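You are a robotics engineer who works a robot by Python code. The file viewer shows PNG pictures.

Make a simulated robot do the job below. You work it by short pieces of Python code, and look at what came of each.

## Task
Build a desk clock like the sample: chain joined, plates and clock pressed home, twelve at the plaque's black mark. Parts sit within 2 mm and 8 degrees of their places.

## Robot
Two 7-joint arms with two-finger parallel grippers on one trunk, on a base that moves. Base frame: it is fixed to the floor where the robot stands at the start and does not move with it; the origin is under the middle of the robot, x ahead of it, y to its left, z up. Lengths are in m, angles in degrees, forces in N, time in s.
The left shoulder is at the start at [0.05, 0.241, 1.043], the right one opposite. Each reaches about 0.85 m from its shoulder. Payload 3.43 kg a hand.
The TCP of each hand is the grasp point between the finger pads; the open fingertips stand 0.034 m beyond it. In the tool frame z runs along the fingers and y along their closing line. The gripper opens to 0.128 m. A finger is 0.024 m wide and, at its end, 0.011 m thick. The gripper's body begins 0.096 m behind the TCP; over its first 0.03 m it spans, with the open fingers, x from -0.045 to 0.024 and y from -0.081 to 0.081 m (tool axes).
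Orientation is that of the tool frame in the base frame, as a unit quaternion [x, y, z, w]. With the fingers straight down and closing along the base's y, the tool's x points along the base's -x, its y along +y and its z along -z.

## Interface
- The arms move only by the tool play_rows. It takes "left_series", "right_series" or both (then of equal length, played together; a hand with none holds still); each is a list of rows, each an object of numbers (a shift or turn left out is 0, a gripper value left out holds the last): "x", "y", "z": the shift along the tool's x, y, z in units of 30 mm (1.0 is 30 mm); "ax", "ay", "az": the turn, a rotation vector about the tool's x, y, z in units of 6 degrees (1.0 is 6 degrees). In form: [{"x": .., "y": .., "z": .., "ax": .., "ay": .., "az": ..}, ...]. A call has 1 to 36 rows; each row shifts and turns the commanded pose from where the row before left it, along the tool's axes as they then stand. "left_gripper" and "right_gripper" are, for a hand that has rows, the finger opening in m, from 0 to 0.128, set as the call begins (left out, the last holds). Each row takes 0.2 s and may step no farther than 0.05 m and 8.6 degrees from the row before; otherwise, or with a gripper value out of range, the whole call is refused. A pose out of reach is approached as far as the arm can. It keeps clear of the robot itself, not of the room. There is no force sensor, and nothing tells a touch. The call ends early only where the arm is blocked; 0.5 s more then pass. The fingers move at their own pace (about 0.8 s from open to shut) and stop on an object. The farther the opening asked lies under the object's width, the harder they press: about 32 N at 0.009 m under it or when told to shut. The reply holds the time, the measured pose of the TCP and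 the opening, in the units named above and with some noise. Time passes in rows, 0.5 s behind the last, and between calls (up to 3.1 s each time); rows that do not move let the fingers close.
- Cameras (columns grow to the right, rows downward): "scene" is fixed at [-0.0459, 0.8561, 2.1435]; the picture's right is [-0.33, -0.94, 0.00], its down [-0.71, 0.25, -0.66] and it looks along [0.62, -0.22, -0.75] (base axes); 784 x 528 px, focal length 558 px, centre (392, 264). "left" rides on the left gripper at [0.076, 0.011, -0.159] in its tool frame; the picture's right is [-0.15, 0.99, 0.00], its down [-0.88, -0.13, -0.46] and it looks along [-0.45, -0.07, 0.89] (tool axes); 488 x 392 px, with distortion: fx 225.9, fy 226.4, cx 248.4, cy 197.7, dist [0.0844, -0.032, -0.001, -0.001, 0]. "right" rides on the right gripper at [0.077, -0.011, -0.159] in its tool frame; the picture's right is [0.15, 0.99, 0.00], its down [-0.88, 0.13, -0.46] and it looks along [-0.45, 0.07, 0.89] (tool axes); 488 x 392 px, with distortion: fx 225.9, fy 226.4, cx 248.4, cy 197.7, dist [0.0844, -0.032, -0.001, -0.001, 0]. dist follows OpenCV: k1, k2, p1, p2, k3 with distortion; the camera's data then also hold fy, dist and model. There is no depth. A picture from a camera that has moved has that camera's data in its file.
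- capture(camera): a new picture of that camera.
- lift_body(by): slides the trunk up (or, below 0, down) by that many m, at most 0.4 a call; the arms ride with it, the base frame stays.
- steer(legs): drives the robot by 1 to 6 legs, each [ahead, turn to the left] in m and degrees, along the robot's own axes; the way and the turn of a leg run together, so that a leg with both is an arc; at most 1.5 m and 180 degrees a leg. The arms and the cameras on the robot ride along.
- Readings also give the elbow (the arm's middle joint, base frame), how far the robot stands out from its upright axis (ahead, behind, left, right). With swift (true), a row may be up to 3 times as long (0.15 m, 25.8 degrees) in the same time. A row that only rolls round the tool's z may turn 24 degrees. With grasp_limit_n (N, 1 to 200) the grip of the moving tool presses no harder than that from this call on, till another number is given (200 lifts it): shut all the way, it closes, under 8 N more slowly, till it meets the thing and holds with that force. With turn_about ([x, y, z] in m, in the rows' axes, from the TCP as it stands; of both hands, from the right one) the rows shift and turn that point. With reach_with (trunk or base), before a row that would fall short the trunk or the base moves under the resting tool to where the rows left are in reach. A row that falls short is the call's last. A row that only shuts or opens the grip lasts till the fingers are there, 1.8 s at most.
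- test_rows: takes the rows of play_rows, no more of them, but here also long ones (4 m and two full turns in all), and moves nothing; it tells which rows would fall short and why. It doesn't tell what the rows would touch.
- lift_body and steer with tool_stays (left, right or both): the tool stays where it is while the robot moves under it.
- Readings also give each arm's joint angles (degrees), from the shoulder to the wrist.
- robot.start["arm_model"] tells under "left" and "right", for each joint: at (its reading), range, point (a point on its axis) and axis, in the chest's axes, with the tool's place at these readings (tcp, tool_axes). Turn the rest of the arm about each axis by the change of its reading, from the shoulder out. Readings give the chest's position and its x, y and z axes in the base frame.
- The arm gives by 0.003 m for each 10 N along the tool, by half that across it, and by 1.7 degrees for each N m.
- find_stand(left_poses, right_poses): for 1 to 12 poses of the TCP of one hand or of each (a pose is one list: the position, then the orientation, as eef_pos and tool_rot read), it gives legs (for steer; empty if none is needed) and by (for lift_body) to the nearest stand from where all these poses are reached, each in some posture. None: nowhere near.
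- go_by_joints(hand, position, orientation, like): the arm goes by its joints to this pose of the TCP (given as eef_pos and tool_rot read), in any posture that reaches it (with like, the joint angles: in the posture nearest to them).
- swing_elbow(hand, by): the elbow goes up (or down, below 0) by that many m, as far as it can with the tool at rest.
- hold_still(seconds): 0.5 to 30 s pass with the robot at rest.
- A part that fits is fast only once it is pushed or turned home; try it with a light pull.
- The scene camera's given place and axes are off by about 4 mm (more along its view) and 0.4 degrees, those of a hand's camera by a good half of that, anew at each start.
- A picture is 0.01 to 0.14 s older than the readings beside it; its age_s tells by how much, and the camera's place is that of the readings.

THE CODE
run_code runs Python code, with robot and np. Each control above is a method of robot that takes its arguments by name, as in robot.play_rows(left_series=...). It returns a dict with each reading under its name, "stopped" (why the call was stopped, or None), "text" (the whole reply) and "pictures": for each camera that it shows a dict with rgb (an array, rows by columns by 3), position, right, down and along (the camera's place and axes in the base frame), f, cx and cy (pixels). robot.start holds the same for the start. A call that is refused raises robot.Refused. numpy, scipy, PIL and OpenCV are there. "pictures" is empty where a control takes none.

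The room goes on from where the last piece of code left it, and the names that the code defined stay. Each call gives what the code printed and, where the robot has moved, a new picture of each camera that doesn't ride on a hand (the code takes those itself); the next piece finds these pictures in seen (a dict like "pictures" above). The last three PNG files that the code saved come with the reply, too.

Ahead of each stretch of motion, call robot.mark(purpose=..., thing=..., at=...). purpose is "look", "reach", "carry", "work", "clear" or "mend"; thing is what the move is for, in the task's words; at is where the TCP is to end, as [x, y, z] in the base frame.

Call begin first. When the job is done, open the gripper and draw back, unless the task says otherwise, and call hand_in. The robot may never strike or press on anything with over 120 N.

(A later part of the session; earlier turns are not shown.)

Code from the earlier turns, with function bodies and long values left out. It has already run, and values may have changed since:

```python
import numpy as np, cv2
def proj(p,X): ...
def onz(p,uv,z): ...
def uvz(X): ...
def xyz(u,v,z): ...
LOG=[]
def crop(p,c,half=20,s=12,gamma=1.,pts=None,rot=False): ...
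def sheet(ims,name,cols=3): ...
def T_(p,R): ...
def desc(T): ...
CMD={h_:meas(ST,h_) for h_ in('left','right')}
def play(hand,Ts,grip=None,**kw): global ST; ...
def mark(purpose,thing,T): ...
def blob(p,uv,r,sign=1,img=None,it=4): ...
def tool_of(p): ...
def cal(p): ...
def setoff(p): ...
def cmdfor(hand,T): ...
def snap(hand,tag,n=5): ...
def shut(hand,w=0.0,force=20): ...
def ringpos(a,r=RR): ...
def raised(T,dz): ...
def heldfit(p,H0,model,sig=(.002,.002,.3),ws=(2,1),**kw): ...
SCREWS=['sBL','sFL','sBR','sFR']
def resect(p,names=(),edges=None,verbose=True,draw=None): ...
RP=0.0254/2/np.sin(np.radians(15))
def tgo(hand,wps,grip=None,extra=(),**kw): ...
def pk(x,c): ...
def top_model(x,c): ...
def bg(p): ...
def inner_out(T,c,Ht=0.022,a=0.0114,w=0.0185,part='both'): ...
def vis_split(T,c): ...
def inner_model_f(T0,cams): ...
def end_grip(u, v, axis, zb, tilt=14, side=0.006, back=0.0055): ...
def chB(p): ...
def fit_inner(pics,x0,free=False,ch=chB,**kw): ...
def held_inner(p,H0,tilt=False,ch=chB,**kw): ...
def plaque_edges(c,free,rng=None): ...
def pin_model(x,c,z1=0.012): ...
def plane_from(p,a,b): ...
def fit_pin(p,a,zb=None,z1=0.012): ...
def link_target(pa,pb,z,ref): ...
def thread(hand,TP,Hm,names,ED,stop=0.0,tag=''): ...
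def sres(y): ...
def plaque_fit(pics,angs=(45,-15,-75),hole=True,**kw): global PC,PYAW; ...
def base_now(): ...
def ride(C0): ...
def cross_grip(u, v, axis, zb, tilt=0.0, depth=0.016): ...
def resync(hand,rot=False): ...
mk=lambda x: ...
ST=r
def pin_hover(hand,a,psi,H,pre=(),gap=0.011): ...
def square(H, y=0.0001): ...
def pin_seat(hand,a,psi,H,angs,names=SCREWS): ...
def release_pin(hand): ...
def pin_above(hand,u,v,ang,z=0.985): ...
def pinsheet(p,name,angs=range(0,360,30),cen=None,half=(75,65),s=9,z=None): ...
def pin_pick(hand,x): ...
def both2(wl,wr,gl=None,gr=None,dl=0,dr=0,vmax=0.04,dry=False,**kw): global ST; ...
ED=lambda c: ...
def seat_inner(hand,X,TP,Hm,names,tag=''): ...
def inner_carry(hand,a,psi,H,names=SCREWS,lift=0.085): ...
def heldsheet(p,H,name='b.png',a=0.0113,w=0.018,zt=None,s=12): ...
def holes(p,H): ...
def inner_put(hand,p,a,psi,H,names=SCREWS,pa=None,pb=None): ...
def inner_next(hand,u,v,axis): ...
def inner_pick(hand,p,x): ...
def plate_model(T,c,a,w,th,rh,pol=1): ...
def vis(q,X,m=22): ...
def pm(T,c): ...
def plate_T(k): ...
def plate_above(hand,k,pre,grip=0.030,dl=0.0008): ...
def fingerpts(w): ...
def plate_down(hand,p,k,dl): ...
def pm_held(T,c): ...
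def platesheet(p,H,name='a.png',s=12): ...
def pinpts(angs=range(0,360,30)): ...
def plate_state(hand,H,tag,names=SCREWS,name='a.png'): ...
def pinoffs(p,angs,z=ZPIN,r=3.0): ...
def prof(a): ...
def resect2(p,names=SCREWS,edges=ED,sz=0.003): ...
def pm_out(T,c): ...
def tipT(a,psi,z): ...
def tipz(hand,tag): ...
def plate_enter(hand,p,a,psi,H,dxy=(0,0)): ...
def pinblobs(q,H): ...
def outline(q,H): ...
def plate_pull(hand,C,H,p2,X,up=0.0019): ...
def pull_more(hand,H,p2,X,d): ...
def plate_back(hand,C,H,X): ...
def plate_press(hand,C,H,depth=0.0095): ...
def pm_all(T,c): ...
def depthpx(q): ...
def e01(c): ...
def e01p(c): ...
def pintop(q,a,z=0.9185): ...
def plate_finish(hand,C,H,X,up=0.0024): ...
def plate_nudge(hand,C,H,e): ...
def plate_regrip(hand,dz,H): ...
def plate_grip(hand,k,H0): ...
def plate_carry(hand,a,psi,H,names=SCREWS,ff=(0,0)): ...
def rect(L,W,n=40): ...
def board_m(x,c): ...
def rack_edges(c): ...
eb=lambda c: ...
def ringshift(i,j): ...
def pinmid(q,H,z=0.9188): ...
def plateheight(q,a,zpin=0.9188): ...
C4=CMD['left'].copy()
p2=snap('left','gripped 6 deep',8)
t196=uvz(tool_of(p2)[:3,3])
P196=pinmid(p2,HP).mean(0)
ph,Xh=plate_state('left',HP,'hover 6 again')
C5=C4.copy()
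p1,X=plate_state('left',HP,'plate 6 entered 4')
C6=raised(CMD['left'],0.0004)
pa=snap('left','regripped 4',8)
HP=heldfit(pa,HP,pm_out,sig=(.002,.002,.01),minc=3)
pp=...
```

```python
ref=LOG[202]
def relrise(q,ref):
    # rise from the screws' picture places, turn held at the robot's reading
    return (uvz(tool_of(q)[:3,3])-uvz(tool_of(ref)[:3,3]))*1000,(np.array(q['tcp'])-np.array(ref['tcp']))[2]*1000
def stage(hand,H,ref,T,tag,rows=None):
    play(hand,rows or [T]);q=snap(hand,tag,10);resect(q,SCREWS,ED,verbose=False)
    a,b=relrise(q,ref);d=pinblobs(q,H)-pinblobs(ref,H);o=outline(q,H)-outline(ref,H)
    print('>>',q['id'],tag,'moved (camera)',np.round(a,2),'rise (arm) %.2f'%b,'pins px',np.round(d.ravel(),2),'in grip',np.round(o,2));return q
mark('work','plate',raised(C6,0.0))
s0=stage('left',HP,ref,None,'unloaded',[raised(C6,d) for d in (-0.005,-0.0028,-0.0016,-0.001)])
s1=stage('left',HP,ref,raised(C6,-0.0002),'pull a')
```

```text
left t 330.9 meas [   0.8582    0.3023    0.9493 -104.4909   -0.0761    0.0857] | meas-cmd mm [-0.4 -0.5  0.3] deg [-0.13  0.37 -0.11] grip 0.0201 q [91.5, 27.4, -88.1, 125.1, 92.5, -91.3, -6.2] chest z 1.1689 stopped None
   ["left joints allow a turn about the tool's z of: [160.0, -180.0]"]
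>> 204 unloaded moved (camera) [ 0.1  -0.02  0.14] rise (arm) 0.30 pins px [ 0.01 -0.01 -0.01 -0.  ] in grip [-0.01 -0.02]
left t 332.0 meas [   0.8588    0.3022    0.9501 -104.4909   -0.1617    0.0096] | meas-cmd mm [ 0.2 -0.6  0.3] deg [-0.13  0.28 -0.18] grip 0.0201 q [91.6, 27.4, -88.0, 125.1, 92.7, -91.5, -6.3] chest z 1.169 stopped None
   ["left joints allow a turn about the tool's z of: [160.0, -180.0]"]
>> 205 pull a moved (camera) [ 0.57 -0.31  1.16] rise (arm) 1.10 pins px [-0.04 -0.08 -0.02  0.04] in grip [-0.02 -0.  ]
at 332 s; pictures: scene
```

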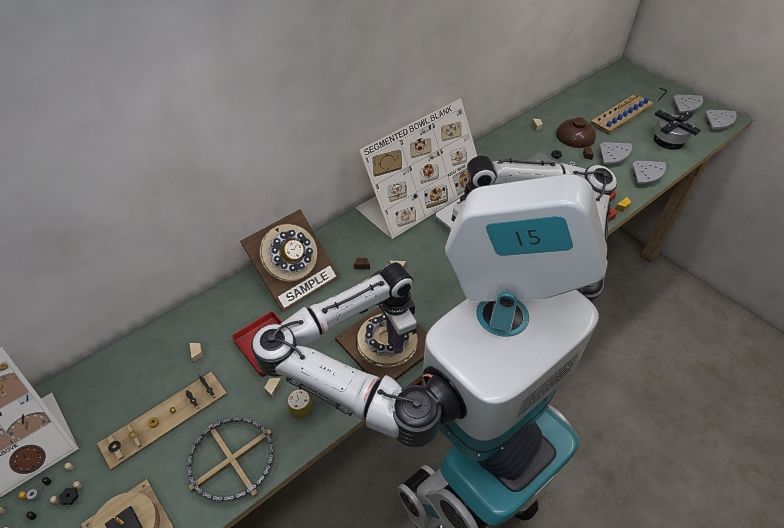

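```python
def allpins(q,z=0.9188):
    c=cal(q);o={}
    for a in range(0,360,30):
        b=blob(q,proj(c,xyz(*ringpos(a,RP),z))[0],3.8,1)
        if b is not None: o[a]=uvz(onz(c,b,z))[:2]
    return o
def cmp(q,r):
    A=allpins(q);B=allpins(r);cam=uvz(cal(q)['position'])
    for a in A:
        if a in B:
            e=(A[a]-B[a])*1000;d=(A[a]-cam[:2])/(cam[2]-.919)
            print('   pin',a,'shift',np.round(e,2),'as rise %.2f'%(e@d/(d@d)),'cross %.2f'%np.cross(d/np.linalg.norm(d),e),'d %.2f'%np.linalg.norm(d))
cmp(s1,ref)
sheet([crop(k,(285,165),(75,75),5,.7) for k in (ref,s1)],'a.png',2)
```

```text
pin 0 shift [ 0.06 -0.17] as rise 0.31 cross -0.06 d 0.55
   pin 30 shift [ 0.22 -0.13] as rise 0.57 cross 0.07 d 0.43
   pin 60 shift [ 0.21 -0.28] as rise 1.15 cross -0.04 d 0.30
   pin 90 shift [ 0.61 -0.2 ] as rise 2.12 cross 0.49 d 0.20
   pin 120 shift [ 0.63 -0.19] as rise 0.12 cross 0.66 d 0.22
   pin 150 shift [ 0.28 -0.56] as rise 1.12 cross 0.49 d 0.35
   pin 180 shift [ 0.19 -0.82] as rise 1.41 cross 0.49 d 0.48
   pin 270 shift [ 0.26 -0.21] as rise 0.33 cross 0.24 d 0.70
   pin 300 shift [ 0.24 -0.08] as rise 0.21 cross 0.21 d 0.69
   pin 330 shift [ 0.11 -0.04] as rise 0.13 cross 0.08 d 0.64
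at 332 s; pictures: a.png
```

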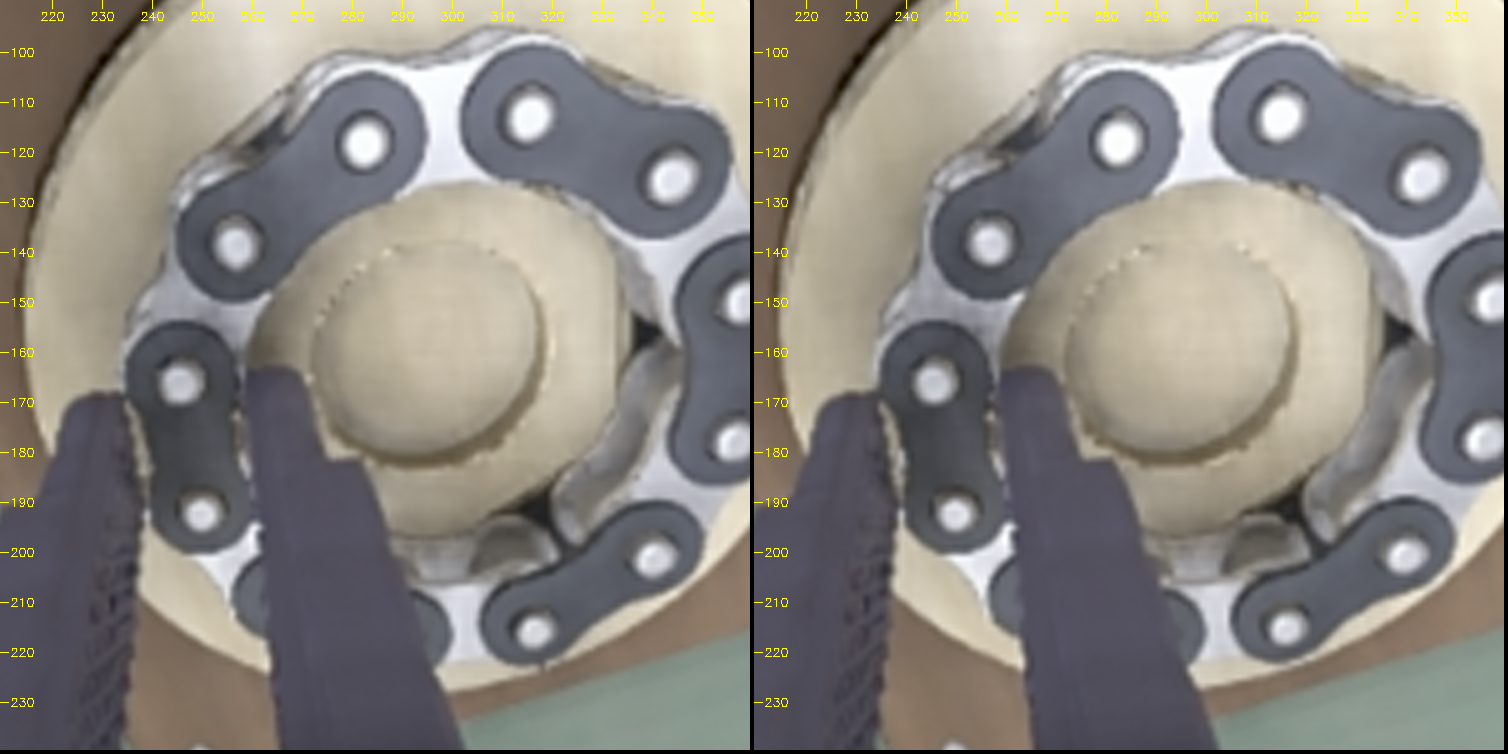

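```python
mark('work','plate',raised(C6,-0.0013))
s2=stage('left',HP,ref,None,'set back',[raised(C6,d) for d in (-0.0015,-0.0035)])
cmp(s2,ref)
```

```text
left t 332.7 meas [   0.8585    0.302     0.9478 -104.4909   -0.0761    0.0857] | meas-cmd mm [-0.1 -0.8  1.3] deg [-0.13  0.37 -0.11] grip 0.0201 q [91.4, 27.3, -88.1, 125.1, 92.3, -91.3, -6.2] chest z 1.1691 stopped None
   ["left joints allow a turn about the tool's z of: [160.0, -180.0]"]
>> 206 set back moved (camera) [ 0.55 -0.74 -0.44] rise (arm) -1.20 pins px [-0.    0.    0.01  0.  ] in grip [-0.01 -0.02]
   pin 0 shift [ 0.04 -0.12] as rise 0.21 cross -0.05 d 0.56
   pin 30 shift [ 0.21 -0.11] as rise 0.52 cross 0.07 d 0.43
   pin 60 shift [ 0.22 -0.18] as rise 0.93 cross 0.03 d 0.30
   pin 90 shift [ 0.23 -0.44] as rise 2.51 cross 0.05 d 0.20
   pin 120 shift [ 0.4  -0.42] as rise 1.37 cross 0.49 d 0.22
   pin 150 shift [ 0.55 -0.6 ] as rise 0.90 cross 0.76 d 0.35
   pin 180 shift [ 0.53 -0.56] as rise 0.67 cross 0.71 d 0.48
   pin 270 shift [ 0.2  -0.14] as rise 0.23 cross 0.18 d 0.71
   pin 300 shift [0.19 0.1 ] as rise -0.05 cross 0.21 d 0.70
   pin 330 shift [0.22 0.02] as rise 0.14 cross 0.20 d 0.65
at 333 s; pictures: scene
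```

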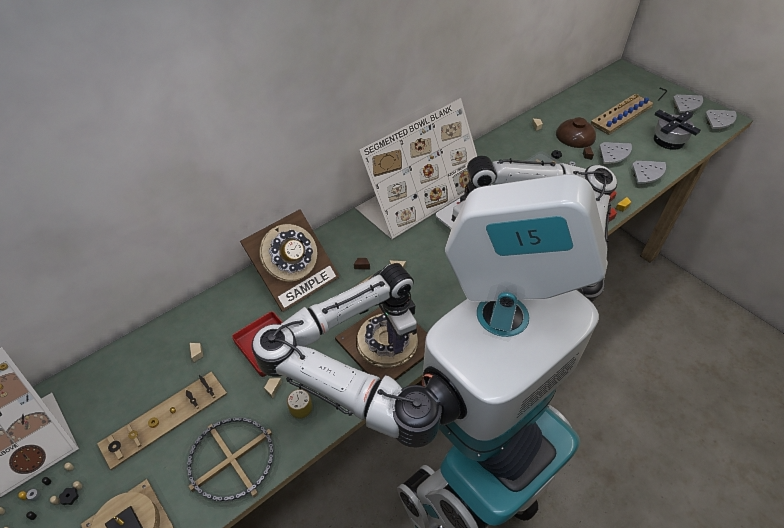

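```python
setoff(s0)
mark('clear','plate',raised(CMD['left'],0.02));shut('left',0.028,30)
q6=snap('left','plate 6 let go',10);resect(q6,SCREWS,ED,verbose=False);depthpx(q6);cmp(q6,ref)
T45=cmdfor('left',tipT(45,-45,0.927));print(desc(T45))
mark('reach','plate',raised(T45,-0.012))
up=raised(CMD['left'],0.018)
tgo('left',[up,raised(T45,0.008),T45],grip=0.028,extra=[raised(T45,-0.014)],vmax=0.025)
h45=snap('left','over plate 45',10);resect(h45,SCREWS,ED)
pinsheet(h45,'c.png',half=(80,70),s=8);print(uvz(tool_of(h45)[:3,3]),desc(tool_of(h45)))
A=allpins(h45);print({a:np.round((A[a]-ringpos(a,RP))*1000,2) for a in A})
```

```text
off [ 0.56  0.39 -0.07] [-0.4   0.18 -0.13]
left t 334.2 meas [   0.859     0.3023    0.9455 -104.4909   -0.0761    0.0857] | meas-cmd mm [ 0.4 -0.5 -1. ] deg [-0.13  0.37 -0.11] grip 0.028 q [91.2, 27.3, -88.3, 125.1, 92.0, -91.2, -6.2] chest z 1.169 stopped None
   ["left joints allow a turn about the tool's z of: [160.0, -180.0]"]
207 plate 6 let go       tips 912.67 outline [-0.19  0.2 ] pin-hole px [-0.03  1.56  0.09  2.13]
   pin 0 shift [-0.04 -0.02] as rise -0.01 cross -0.05 d 0.56
   pin 30 shift [ 0.14 -0.06] as rise 0.33 cross 0.06 d 0.44
   pin 60 shift [ 0.11 -0.01] as rise 0.27 cross 0.07 d 0.30
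   pin 90 shift [-0.01 -0.27] as rise 1.24 cross -0.11 d 0.20
   pin 120 shift [ 0.09 -0.36] as rise 1.44 cross 0.17 d 0.23
   pin 150 shift [ 0.2  -0.51] as rise 1.07 cross 0.39 d 0.35
   pin 180 shift [ 0.13 -0.54] as rise 0.93 cross 0.32 d 0.49
   pin 270 shift [-0.02  0.23] as rise -0.32 cross 0.01 d 0.71
   pin 300 shift [-0.08  0.08] as rise -0.14 cross -0.05 d 0.70
   pin 330 shift [ 0.09 -0.09] as rise 0.18 cross 0.03 d 0.66
[  0.938    0.3246   0.9611 -44.2854  -0.1536   0.4141]
12 every row is in reach
left t 336.9 meas [  0.9376   0.3232   0.9615 -44.3694  -0.3368  -0.0687] | meas-cmd mm [-0.5 -1.4  0.4] deg [-0.08 -0.18 -0.48] grip 0.028 q [92.4, 30.3, -87.4, 111.2, 93.6, -93.1, 37.1] chest z 1.169 stopped None
   ["left joints allow a turn about the tool's z of: [210.0, -130.0]"]
resect [ 0.9  0.3  2.8 -2.9  0.4  0.2] pts ['sBL', 'sFL', 'sFR'] [ 0.8  0.1  0.2 -1.  -0.2  0.4] edges 91 med 0.23
[0.9376 0.3239 0.9607] [  0.9376   0.3239   0.9607 -44.3998  -0.4152   0.0507]
{0: array([-0.94, -0.49]), 30: array([-0.94, -0.63]), 60: array([-0.81, -0.43]), 90: array([-0.81, -0.93]), 120: array([-0.48, -0.72]), 150: array([-0.23, -0.64]), 180: array([-0.24, -0.41]), 210: array([-0.1 ,  0.35]), 240: array([-0.29,  0.26]), 270: array([-0.41,  0.28])}
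at 337 s; pictures: scene, c.png
```

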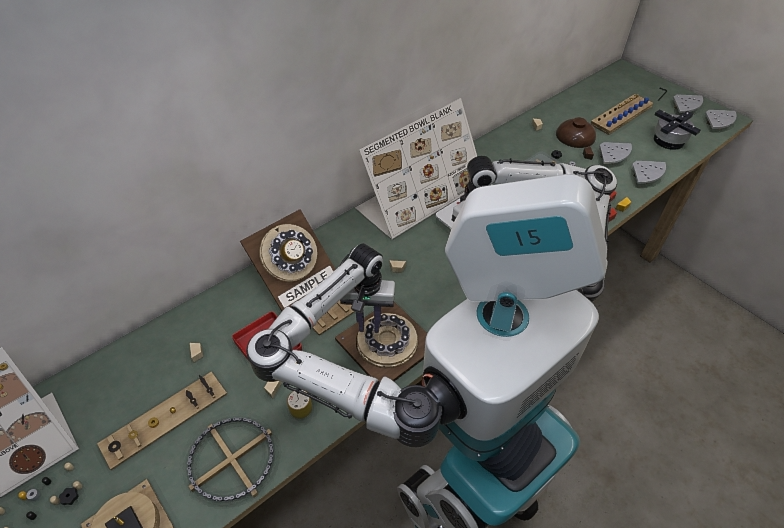

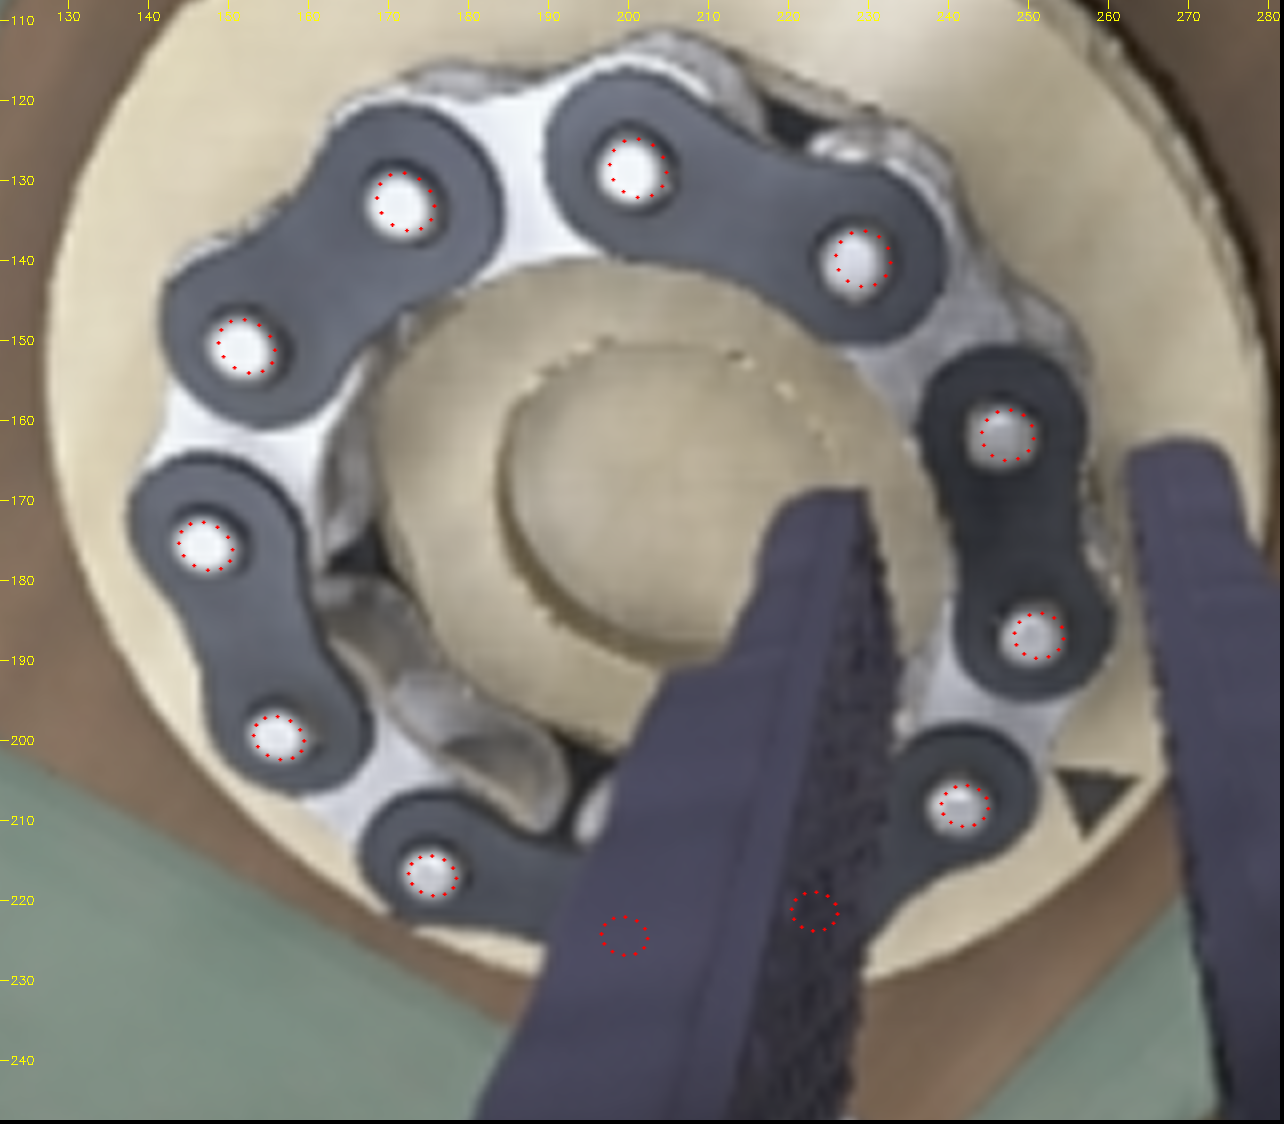

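```python
mid=(A[30]+A[60])/2;cur=uvz(tool_of(h45)[:3,3]);print(mid,cur,np.degrees(np.arctan2(*(A[30]-A[60])[::-1])))
C7=CMD['left'].copy();C7[:3,3]+=xyz(*(np.r_[mid,0.9150+0.034]-cur))
play('left',[raised(C7,d) for d in (0.005,0.0)])
a45=snap('left','around 45',10);resect(a45,SCREWS,ED);depthpx(a45);print(uvz(tool_of(a45)[:3,3]))
sheet([crop(a45,(246,175),(26,34),12,.5)],'a.png',1)
```

```text
[0.9377 0.3244] [0.9376 0.3239 0.9607] -44.94282006013629
left t 337.7 meas [  0.9372   0.3228   0.9493 -44.4813  -0.3596   0.0432] | meas-cmd mm [-0.9 -2.3 -0.1] deg [-0.2  -0.21 -0.37] grip 0.028 q [91.2, 30.4, -88.2, 111.4, 92.1, -92.1, 37.0] chest z 1.169 stopped None
   ["left joints allow a turn about the tool's z of: [210.0, -130.0]"]
resect [ 1.7  0.6  0.3 -0.6 -0.1 -0.2] pts ['sBL', 'sFL', 'sFR'] [ 0.   0.6 -0.1  0.4  0.1  0.7] edges 123 med 0.16
209 around 45            tips 915.96 outline [ 0.02 -0.48] pin-hole px [-0.03  1.01  0.01  1.16]
[0.9376 0.325  0.95  ]
at 338 s; pictures: scene, a.png
```

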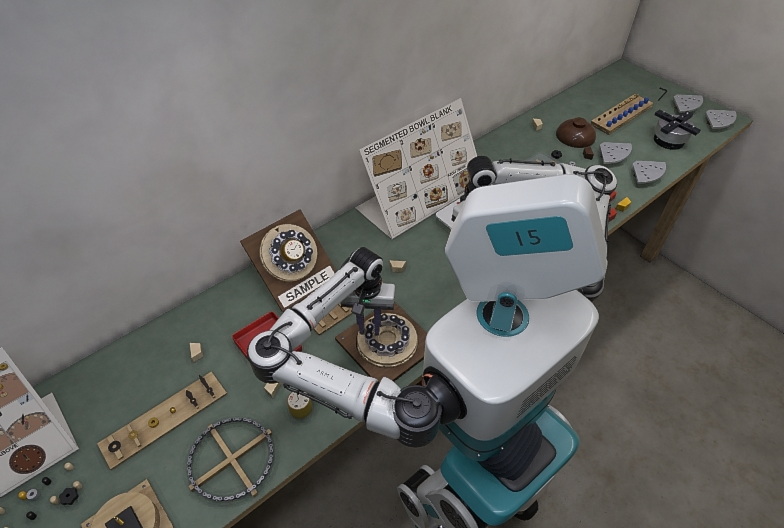

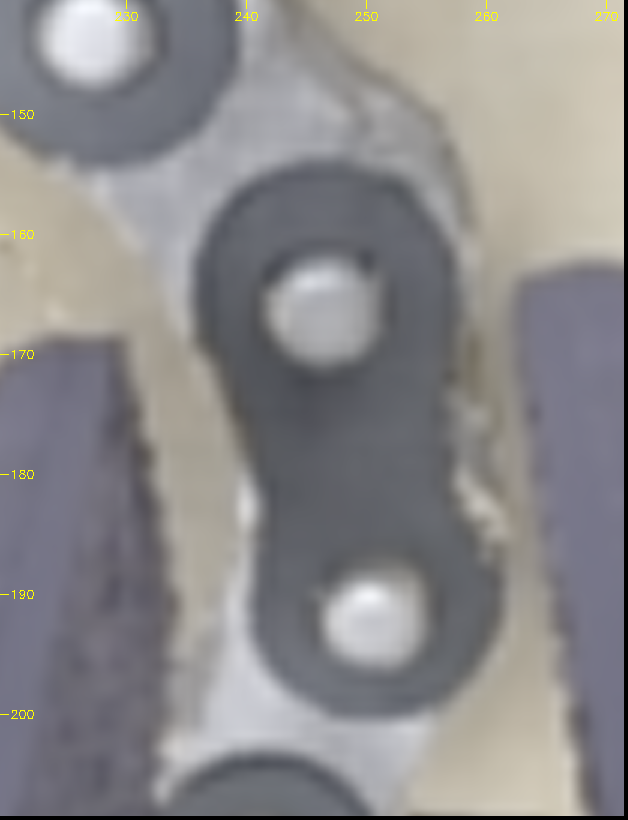

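```python
C7[:3,3]+=xyz(0.00035,0.00035,-0.0001)
play('left',[C7],grip=0.0,grasp_limit_n=30);play('left',[C7])
r45=snap('left','gripped 45',10);resect(r45,SCREWS,ED);depthpx(r45);print(ST['left_grip_width'],uvz(tool_of(r45)[:3,3]))
H45=T_([0,0,0.0365],np.diag([1.,-1,-1]));H45=heldfit(r45,H45,pm_out,sig=(.002,.002,.01),minc=3)
mark('work','plate',raised(C7,0.003))
t1=stage('left',H45,r45,raised(C7,0.0015),'45 pull 1.5');cmp(t1,r45)
```

```text
left t 338.5 meas [  0.9378   0.3254   0.95   -44.4817  -0.3366  -0.069 ] | meas-cmd mm [-0.7 -0.1  0.7] deg [-0.2  -0.18 -0.48] grip 0.0202 q [91.1, 30.5, -88.2, 111.3, 92.1, -92.1, 36.9] chest z 1.169 stopped None
   ["left joints allow a turn about the tool's z of: [210.0, -130.0]"]
left t 338.8 meas [  0.9378   0.3254   0.95   -44.4813  -0.3596   0.0432] | meas-cmd mm [-0.7 -0.1  0.7] deg [-0.2  -0.21 -0.37] grip 0.0202 q [91.2, 30.5, -88.2, 111.3, 92.1, -92.1, 36.9] chest z 1.169 stopped None
   ["left joints allow a turn about the tool's z of: [210.0, -130.0]"]
resect [ 1.1 -0.5  0.4 -0.4 -0.3  0.3] pts ['sBL', 'sFL', 'sFR'] [-0.2  0.7  0.2  0.4 -0.1  0.5] edges 119 med 0.16
210 gripped 45           tips 915.93 outline [-0.22 -0.45] pin-hole px [-0.6   0.82 -0.54  1.22]
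0.0202 [0.9382 0.3257 0.9499]
fit [-0.0008 -0.0001 -0.0001] sd [0.0001 0.0001 0.01  ] n 26 med px 0.09
left t 339.2 meas [  0.9378   0.3255   0.9501 -44.4813  -0.3596   0.0432] | meas-cmd mm [-0.7  0.  -0.7] deg [-0.2  -0.21 -0.37] grip 0.0202 q [91.2, 30.5, -88.2, 111.3, 92.1, -92.2, 36.9] chest z 1.169 stopped None
   ["left joints allow a turn about the tool's z of: [210.0, -130.0]"]
>> 211 45 pull 1.5 moved (camera) [0.03 0.05 0.15] rise (arm) 0.10 pins px [ 0.07  0.02 -0.06 -0.04] in grip [-0.01  0.03]
   pin 0 shift [ 0.09 -0.12] as rise 0.25 cross 0.01 d 0.60
   pin 30 shift [-0.02  0.03] as rise -0.07 cross 0.00 d 0.47
   pin 60 shift [0.11 0.05] as rise 0.06 cross 0.12 d 0.34
   pin 90 shift [ 0.03 -0.04] as rise 0.18 cross 0.02 d 0.26
   pin 120 shift [ 0.04 -0.04] as rise 0.09 cross 0.05 d 0.29
   pin 150 shift [ 0.04 -0.09] as rise 0.17 cross 0.07 d 0.41
   pin 180 shift [ 0.04 -0.09] as rise 0.13 cross 0.07 d 0.55
   pin 210 shift [ 0.03 -0.1 ] as rise 0.13 cross 0.05 d 0.65
   pin 240 shift [0.03 0.22] as rise -0.30 cross 0.01 d 0.73
   pin 270 shift [ 0.02 -0.08] as rise 0.11 cross 0.01 d 0.77
   pin 300 shift [0.14 0.09] as rise -0.07 cross 0.16 d 0.78
at 339 s; pictures: scene
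```

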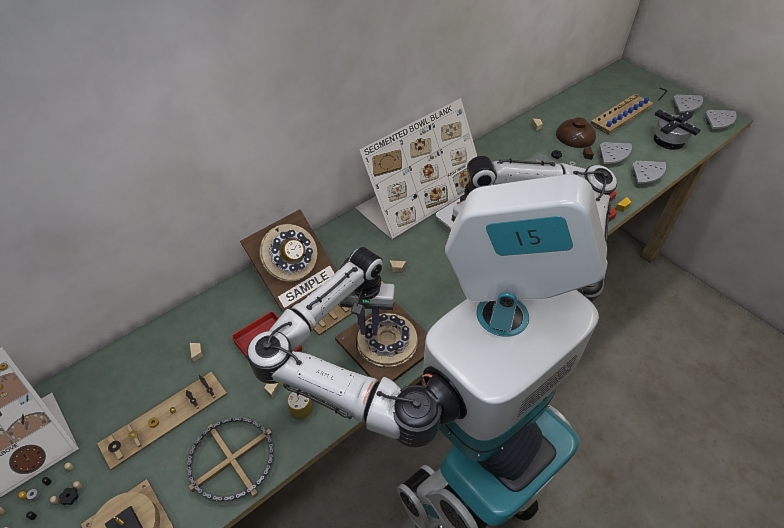

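```python
for d in (0.0025,0.0032,0.0039,0.0046,0.0053):
    t=stage('left',H45,r45,raised(C7,d),'45 pull %.1f'%(d*1000))
    dd=pinblobs(t,H45)-pinblobs(r45,H45);o=outline(t,H45)-outline(r45,H45)
    if np.nanmax(np.abs(dd[:,1]))>0.3 or relrise(t,r45)[0][2]>2.9: break
cmp(t,r45)
sheet([crop(k,(247,178),(22,32),9,.5) for k in (r45,LOG[-2],t)],'a.png',3)
```

```text
left t 339.7 meas [  0.9374   0.325    0.9509 -44.4813  -0.3596   0.0432] | meas-cmd mm [-1.1 -0.5 -0.9] deg [-0.2  -0.21 -0.37] grip 0.0202 q [91.3, 30.5, -88.1, 111.3, 92.2, -92.3, 36.9] chest z 1.1689 stopped None
   ["left joints allow a turn about the tool's z of: [210.0, -130.0]"]
>> 212 45 pull 2.5 moved (camera) [-0.11  0.16  0.78] rise (arm) 0.90 pins px [ 0.15  0.02 -0.01 -0.02] in grip [-0.02  0.  ]
left t 340.3 meas [  0.9387   0.3252   0.9512 -44.4813  -0.3596   0.0432] | meas-cmd mm [ 0.2 -0.2 -1.3] deg [-0.2  -0.21 -0.37] grip 0.0202 q [91.3, 30.5, -88.1, 111.3, 92.2, -92.3, 36.9] chest z 1.169 stopped None
   ["left joints allow a turn about the tool's z of: [210.0, -130.0]"]
>> 213 45 pull 3.2 moved (camera) [0.14 0.17 1.3 ] rise (arm) 1.20 pins px [ 0.04 -0.01  0.02 -0.03] in grip [-0.05  0.03]
left t 340.7 meas [  0.9379   0.3248   0.953  -44.4817  -0.3366  -0.069 ] | meas-cmd mm [-0.5 -0.7 -0.2] deg [-0.2  -0.18 -0.48] grip 0.0202 q [91.5, 30.5, -87.9, 111.3, 92.4, -92.4, 36.9] chest z 1.169 stopped None
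   ["left joints allow a turn about the tool's z of: [210.0, -130.0]"]
>> 214 45 pull 3.9 moved (camera) [-0.04  0.03  3.27] rise (arm) 3.00 pins px [ 0.03 -1.38 -0.03 -1.73] in grip [-0.09  0.08]
   pin 0 shift [-0.08  0.45] as rise -0.71 cross 0.18 d 0.59
   pin 30 shift [-0.15  0.12] as rise -0.40 cross -0.05 d 0.47
   pin 60 shift [-0.06  0.1 ] as rise -0.35 cross 0.01 d 0.34
   pin 90 shift [0.26 0.26] as rise -0.74 cross 0.31 d 0.26
   pin 120 shift [0.35 0.23] as rise -1.06 cross 0.30 d 0.29
   pin 150 shift [-0.04  0.12] as rise -0.23 cross -0.09 d 0.41
   pin 180 shift [-0.04  0.09] as rise -0.13 cross -0.07 d 0.54
   pin 210 shift [-0.21  0.09] as rise -0.05 cross -0.22 d 0.65
   pin 240 shift [-0.22  0.75] as rise -1.01 cross -0.28 d 0.72
   pin 270 shift [-0.23 -0.05] as rise 0.04 cross -0.23 d 0.76
   pin 300 shift [-0.37 -1.01] as rise 1.16 cross -0.59 d 0.77
at 341 s; pictures: scene, a.png
```

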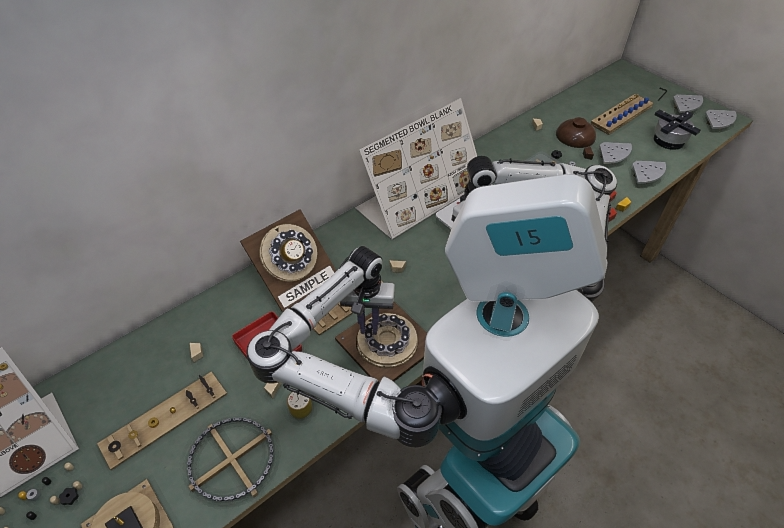

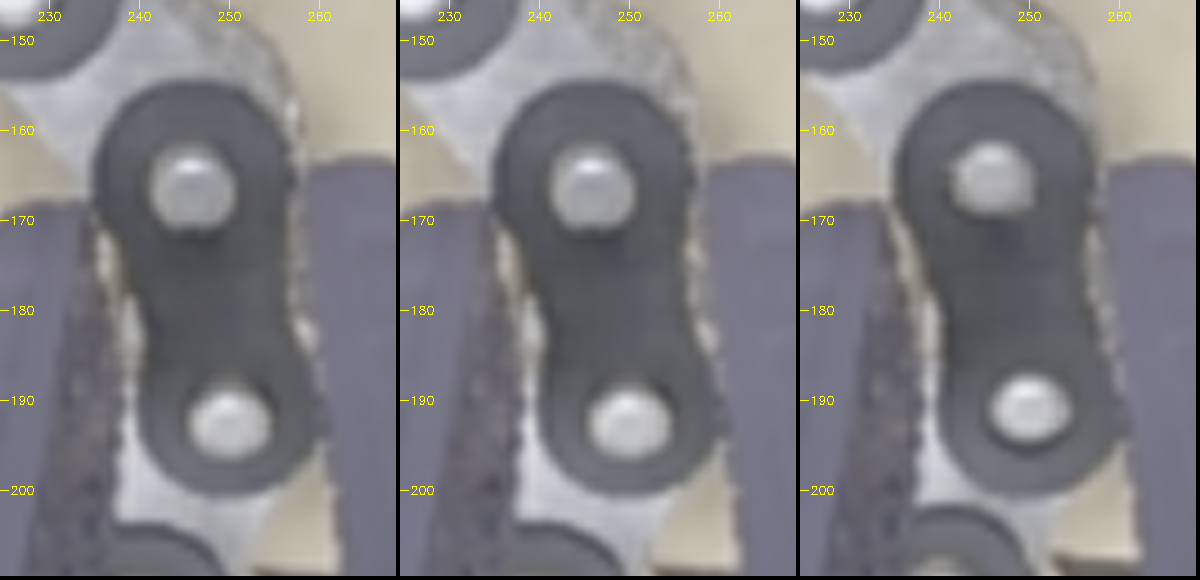

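```python
mark('mend','plate',raised(C7,-0.0003))
play('left',[raised(C7,0.0015)])
play('left',[raised(C7,0.0015),raised(C7,-0.0004)],grip=0.025)
shut('left',0,30)
g45=snap('left','gripped 45 deep',10);resect(g45,SCREWS,ED);depthpx(g45);print(ST['left_grip_width'],uvz(tool_of(g45)[:3,3]))
sheet([crop(k,(247,178),(22,32),9,.5) for k in (r45,g45)],'a.png',3)
```

```text
left t 341.3 meas [  0.9381   0.3254   0.9512 -44.4813  -0.3596   0.0432] | meas-cmd mm [-0.4 -0.1  0.4] deg [-0.2  -0.21 -0.37] grip 0.0202 q [91.2, 30.5, -88.1, 111.3, 92.1, -92.3, 36.8] chest z 1.169 stopped None
   ["left joints allow a turn about the tool's z of: [210.0, -130.0]"]
left t 342.4 meas [  0.9384   0.325    0.949  -44.4813  -0.3596   0.0432] | meas-cmd mm [-0.1 -0.4  0.1] deg [-0.2  -0.21 -0.37] grip 0.0251 q [91.0, 30.5, -88.2, 111.3, 91.9, -92.1, 36.9] chest z 1.169 stopped None
   ["left joints allow a turn about the tool's z of: [210.0, -130.0]"]
left t 343.2 meas [  0.9383   0.3251   0.9489 -44.4813  -0.3596   0.0432] | meas-cmd mm [-0.2 -0.4  0. ] deg [-0.2  -0.21 -0.37] grip 0.02 q [91.0, 30.5, -88.2, 111.3, 91.9, -92.1, 36.9] chest z 1.169 stopped None
   ["left joints allow a turn about the tool's z of: [210.0, -130.0]"]
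resect [ 0.6 -0.5  0.4 -0.3  0.   0.2] pts ['sBL', 'sFL', 'sFR'] [-0.2  0.6  0.1  0.4 -0.1  0.5] edges 121 med 0.18
215 gripped 45 deep      tips 914.98 outline [-0.76 -0.09] pin-hole px [-0.31  0.36 -0.26  0.77]
0.02 [0.9385 0.3257 0.949 ]
at 343 s; pictures: scene, a.png
```

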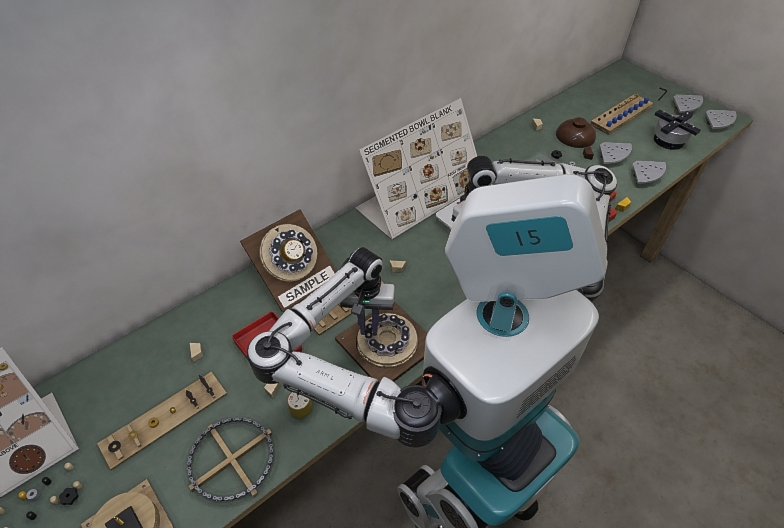

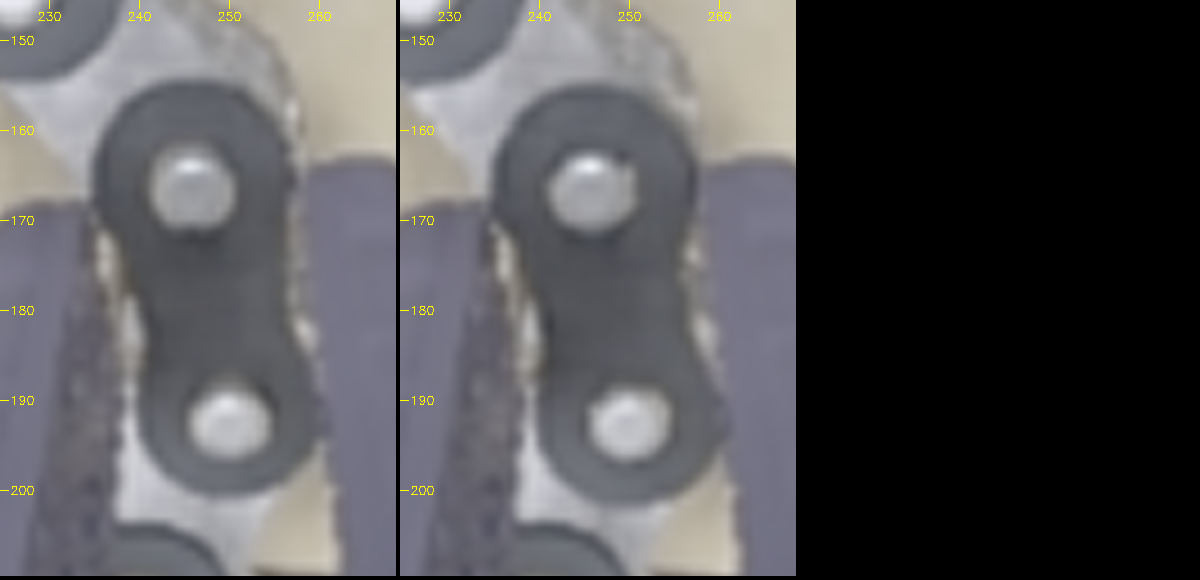

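```python
C8=CMD['left'].copy();t215=uvz(tool_of(g45)[:3,3])
H45=T_([0,0,0.0345],np.diag([1.,-1,-1]));H45=heldfit(g45,H45,pm_out,sig=(.002,.002,.01),minc=3)
mark('mend','plate',raised(C8,0.0075))
play('left',[raised(C8,d) for d in (0.002,0.0045,0.007,0.012,0.024,0.034,0.035,0.026,0.016,0.010,0.0075)])
ph=snap('left','hover 45 again',10);resect(ph,SCREWS,ED);depthpx(ph);th=uvz(tool_of(ph)[:3,3]);print(th,t215)
cmp(ph,g45)
sheet([crop(k,(247,178),(22,32),9,.5) for k in (g45,ph)],'a.png',2)
```

```text
fit [-0.0008 -0.0001 -0.0002] sd [0.0001 0.0001 0.01  ] n 24 med px 0.08
left t 345.7 meas [  0.9399   0.3256   0.9569 -44.4813  -0.3596   0.0432] | meas-cmd mm [1.4 0.2 0.5] deg [-0.2  -0.21 -0.37] grip 0.02 q [92.8, 30.4, -88.1, 111.2, 93.6, -92.5, 36.8] chest z 1.165 stopped None
   ["left joints allow a turn about the tool's z of: [210.0, -130.0]"]
resect [ 1.1 -1.1  1.1 -0.7  0.3 -0.3] pts ['sBL', 'sFL', 'sFR'] [-0.1  0.3 -0.2  0.2  0.   0.6] edges 122 med 0.22
216 hover 45 again       tips 922.66 outline [-0.89  0.1 ] pin-hole px [ 0.57 -0.1  -0.17 -0.18]
[0.9384 0.3255 0.9567] [0.9385 0.3257 0.949 ]
   pin 0 shift [ 0.08 -0.25] as rise 0.44 cross -0.06 d 0.58
   pin 30 shift [ 1.55 -2.53] as rise 6.27 cross -0.32 d 0.47
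   pin 60 shift [ 1.8  -1.79] as rise 7.34 cross 0.44 d 0.34
   pin 90 shift [0.08 0.01] as rise 0.03 cross 0.08 d 0.25
   pin 120 shift [0.1  0.06] as rise -0.30 cross 0.09 d 0.28
   pin 150 shift [-0.01  0.05] as rise -0.10 cross -0.02 d 0.40
   pin 180 shift [-0.01  0.11] as rise -0.19 cross -0.05 d 0.53
   pin 210 shift [-0.12  0.05] as rise -0.03 cross -0.12 d 0.63
   pin 240 shift [-0.18  0.26] as rise -0.34 cross -0.20 d 0.71
   pin 270 shift [-0.06 -0.11] as rise 0.14 cross -0.07 d 0.74
   pin 300 shift [-1.33 -2.49] as rise 2.80 cross -1.85 d 0.76
at 346 s; pictures: scene, a.png
```

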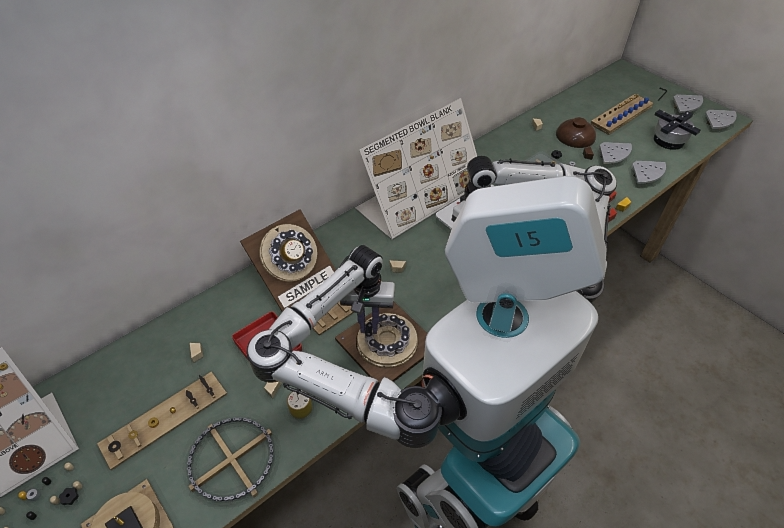

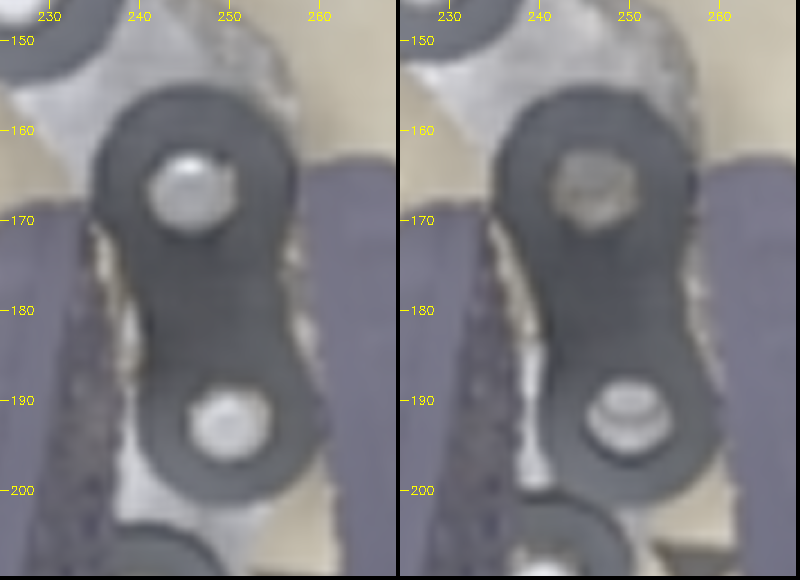

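```python
C9=C8.copy();C9[:3,3]+=xyz(0.0001,0.00015,0)
mark('mend','plate',raised(C9,0.0012))
play('left',[raised(C9,d) for d in (0.0058,0.0042,0.0026,0.0012)])
e45=snap('left','45 entered',10);resect(e45,SCREWS,ED);depthpx(e45);print(uvz(tool_of(e45)[:3,3]))
sheet([crop(k,(247,178),(22,32),9,.5) for k in (g45,e45)],'a.png',2)
```

```text
left t 346.7 meas [  0.9395   0.3248   0.9503 -44.4813  -0.3596   0.0432] | meas-cmd mm [ 0.9 -0.8  0.2] deg [-0.2  -0.21 -0.37] grip 0.02 q [92.2, 30.4, -88.6, 111.2, 92.9, -92.0, 36.8] chest z 1.165 stopped None
   ["left joints allow a turn about the tool's z of: [210.0, -130.0]"]
resect [ 2.1  0.1  0.5 -0.5 -0.3 -0.1] pts ['sBL', 'sFL', 'sFR'] [ 0.   0.7 -0.1  0.3  0.1  0.7] edges 123 med 0.17
217 45 entered           tips 916.52 outline [-0.79 -0.03] pin-hole px [-0.11 -0.32 -0.22  0.18]
[0.9383 0.3258 0.9505]
at 347 s; pictures: scene, a.png
```

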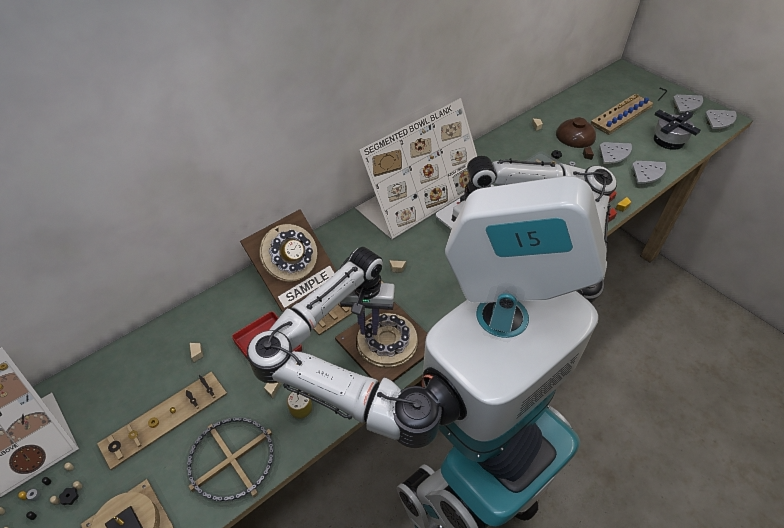

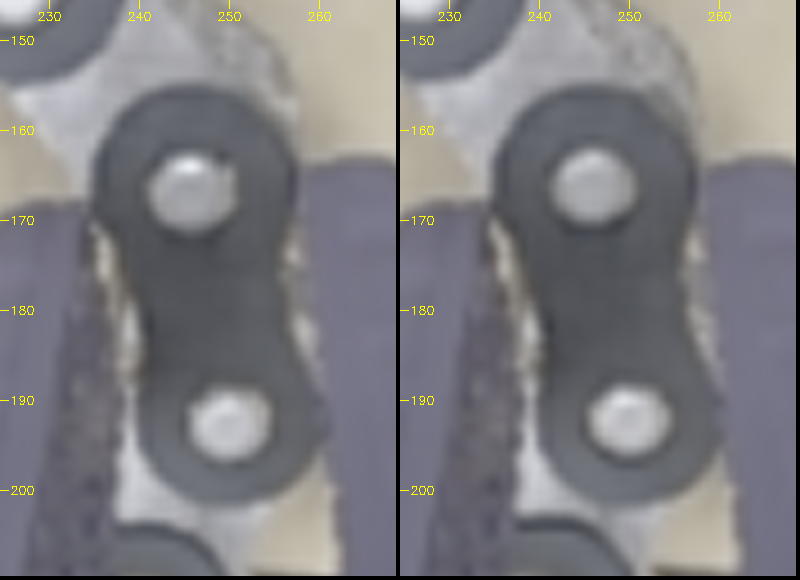

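```python
C10=raised(CMD['left'],0.0003)
mark('mend','plate',C10)
play('left',[C10],grip=0.025);shut('left',0,30)
pa=snap('left','45 regripped',8);resect(pa,SCREWS,ED,verbose=False);depthpx(pa)
H45=T_([0,0,0.0362],np.diag([1.,-1,-1]));H45=heldfit(pa,H45,pm_out,sig=(.002,.002,.01),minc=3)
mark('work','plate',raised(C10,-0.0015))
pb=stage('left',H45,pa,None,'45 pressed',[raised(C10,d) for d in (-0.002,-0.005,-0.0085)]);depthpx(pb)
pc=stage('left',H45,pb,None,'45 pulled gently',[raised(C10,d) for d in (-0.005,-0.0028,-0.0014,-0.0006,-0.0002)]);depthpx(pc)
sheet([crop(k,(247,178),(22,32),9,.5) for k in (r45,pa,pb,pc)],'a.png',4)
```

```text
left t 347.7 meas [  0.9393   0.3251   0.9503 -44.3692  -0.       0.    ] | meas-cmd mm [ 0.7 -0.5 -0.1] deg [-0.08  0.15 -0.41] grip 0.0252 q [92.1, 30.8, -88.5, 111.8, 92.6, -91.7, 37.0] chest z 1.165 stopped None
   ["left joints allow a turn about the tool's z of: [210.0, -130.0]"]
left t 348.5 meas [  0.9392   0.325    0.9503 -44.3692  -0.       0.    ] | meas-cmd mm [ 0.7 -0.6 -0.1] deg [-0.08  0.15 -0.41] grip 0.0201 q [92.1, 30.8, -88.5, 111.8, 92.6, -91.7, 37.0] chest z 1.165 stopped None
   ["left joints allow a turn about the tool's z of: [210.0, -130.0]"]
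218 45 regripped         tips 916.67 outline [-0.33 -0.37] pin-hole px [-0.47  0.23 -0.48  0.47]
fit [-0.0008 -0.0001 -0.0001] sd [0.0001 0.0001 0.01  ] n 26 med px 0.12
left t 349.3 meas [  0.9383   0.3266   0.9485 -44.3695   0.2016   0.1581] | meas-cmd mm [-0.2  0.9  6.6] deg [-0.08  0.36 -0.26] grip 0.0201 q [91.8, 30.8, -88.5, 111.7, 92.2, -91.6, 37.0] chest z 1.166 stopped None
   ["left joints allow a turn about the tool's z of: [210.0, -130.0]"]
>> 219 45 pressed moved (camera) [ 0.06  0.15 -1.49] rise (arm) -1.80 pins px [0.13 0.85 0.06 0.69] in grip [0.01 0.01]
219 45 pressed           tips 915.17 outline [-0.35 -0.38] pin-hole px [-0.34  1.06 -0.43  1.14]
left t 350.6 meas [  0.9384   0.3266   0.9488 -44.3692  -0.       0.    ] | meas-cmd mm [-0.1  1.  -1.4] deg [-0.08  0.15 -0.41] grip 0.0201 q [91.9, 30.8, -88.4, 111.8, 92.4, -91.7, 37.0] chest z 1.1654 stopped None
   ["left joints allow a turn about the tool's z of: [210.0, -130.0]"]
>> 220 45 pulled gently moved (camera) [0.05 0.16 0.46] rise (arm) 0.30 pins px [-0.01 -0.06 -0.01  0.  ] in grip [ 0.1  -0.09]
220 45 pulled gently     tips 915.64 outline [-0.22 -0.45] pin-hole px [-0.43  1.15 -0.5   1.27]
at 351 s; pictures: scene, a.png
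```

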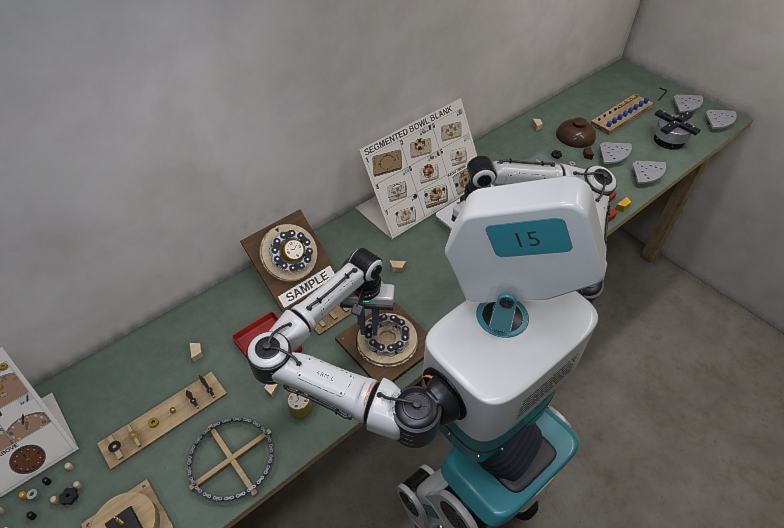

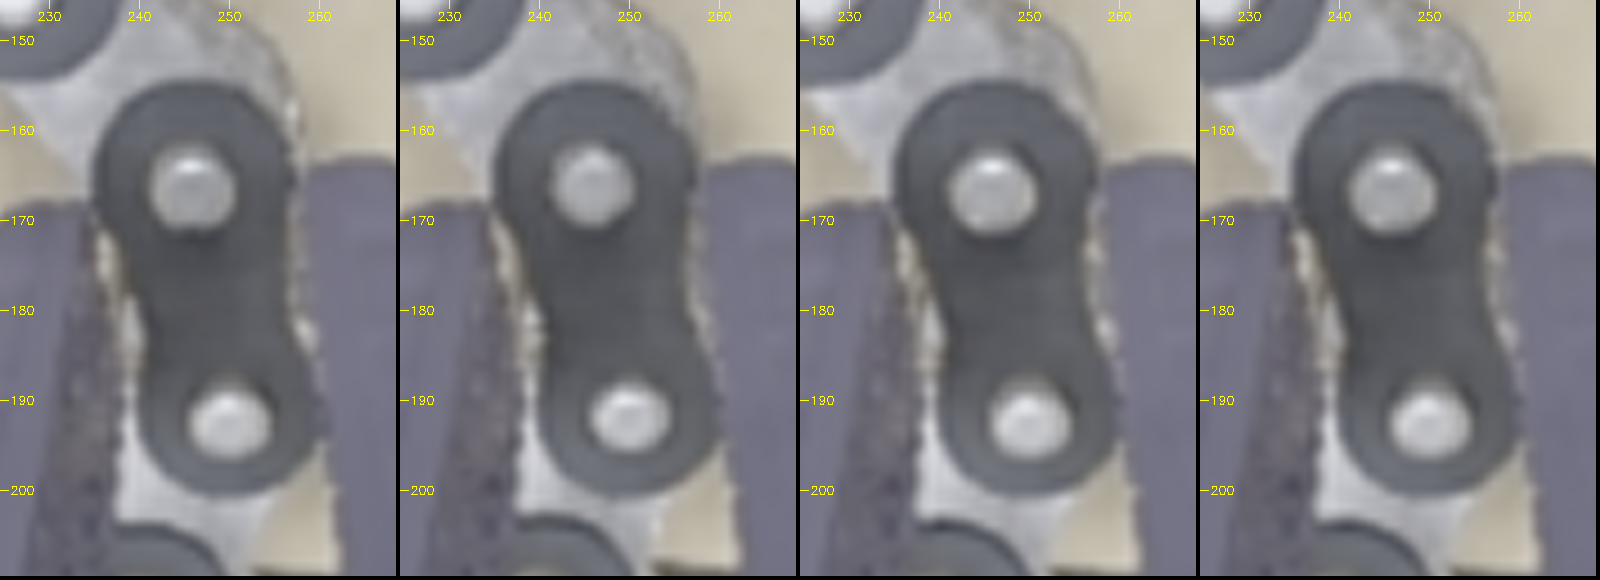

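```python
pd=stage('left',H45,pb,raised(C10,0.0003),'45 pulled gently b');depthpx(pd)
```

```text
left t 351.6 meas [  0.9386   0.3264   0.9507 -44.3692  -0.       0.    ] | meas-cmd mm [-0.   0.7  0. ] deg [-0.08  0.15 -0.41] grip 0.0201 q [92.0, 30.8, -88.3, 111.8, 92.5, -91.8, 37.0] chest z 1.1654 stopped None
   ["left joints allow a turn about the tool's z of: [210.0, -130.0]"]
>> 221 45 pulled gently b moved (camera) [-0.23  0.05  1.64] rise (arm) 2.20 pins px [-0.01 -0.06 -0.07  0.01] in grip [ 0.08 -0.1 ]
221 45 pulled gently b   tips 916.82 outline [-0.26 -0.47] pin-hole px [-0.44  1.11 -0.57  1.25]
at 352 s; pictures: scene
```

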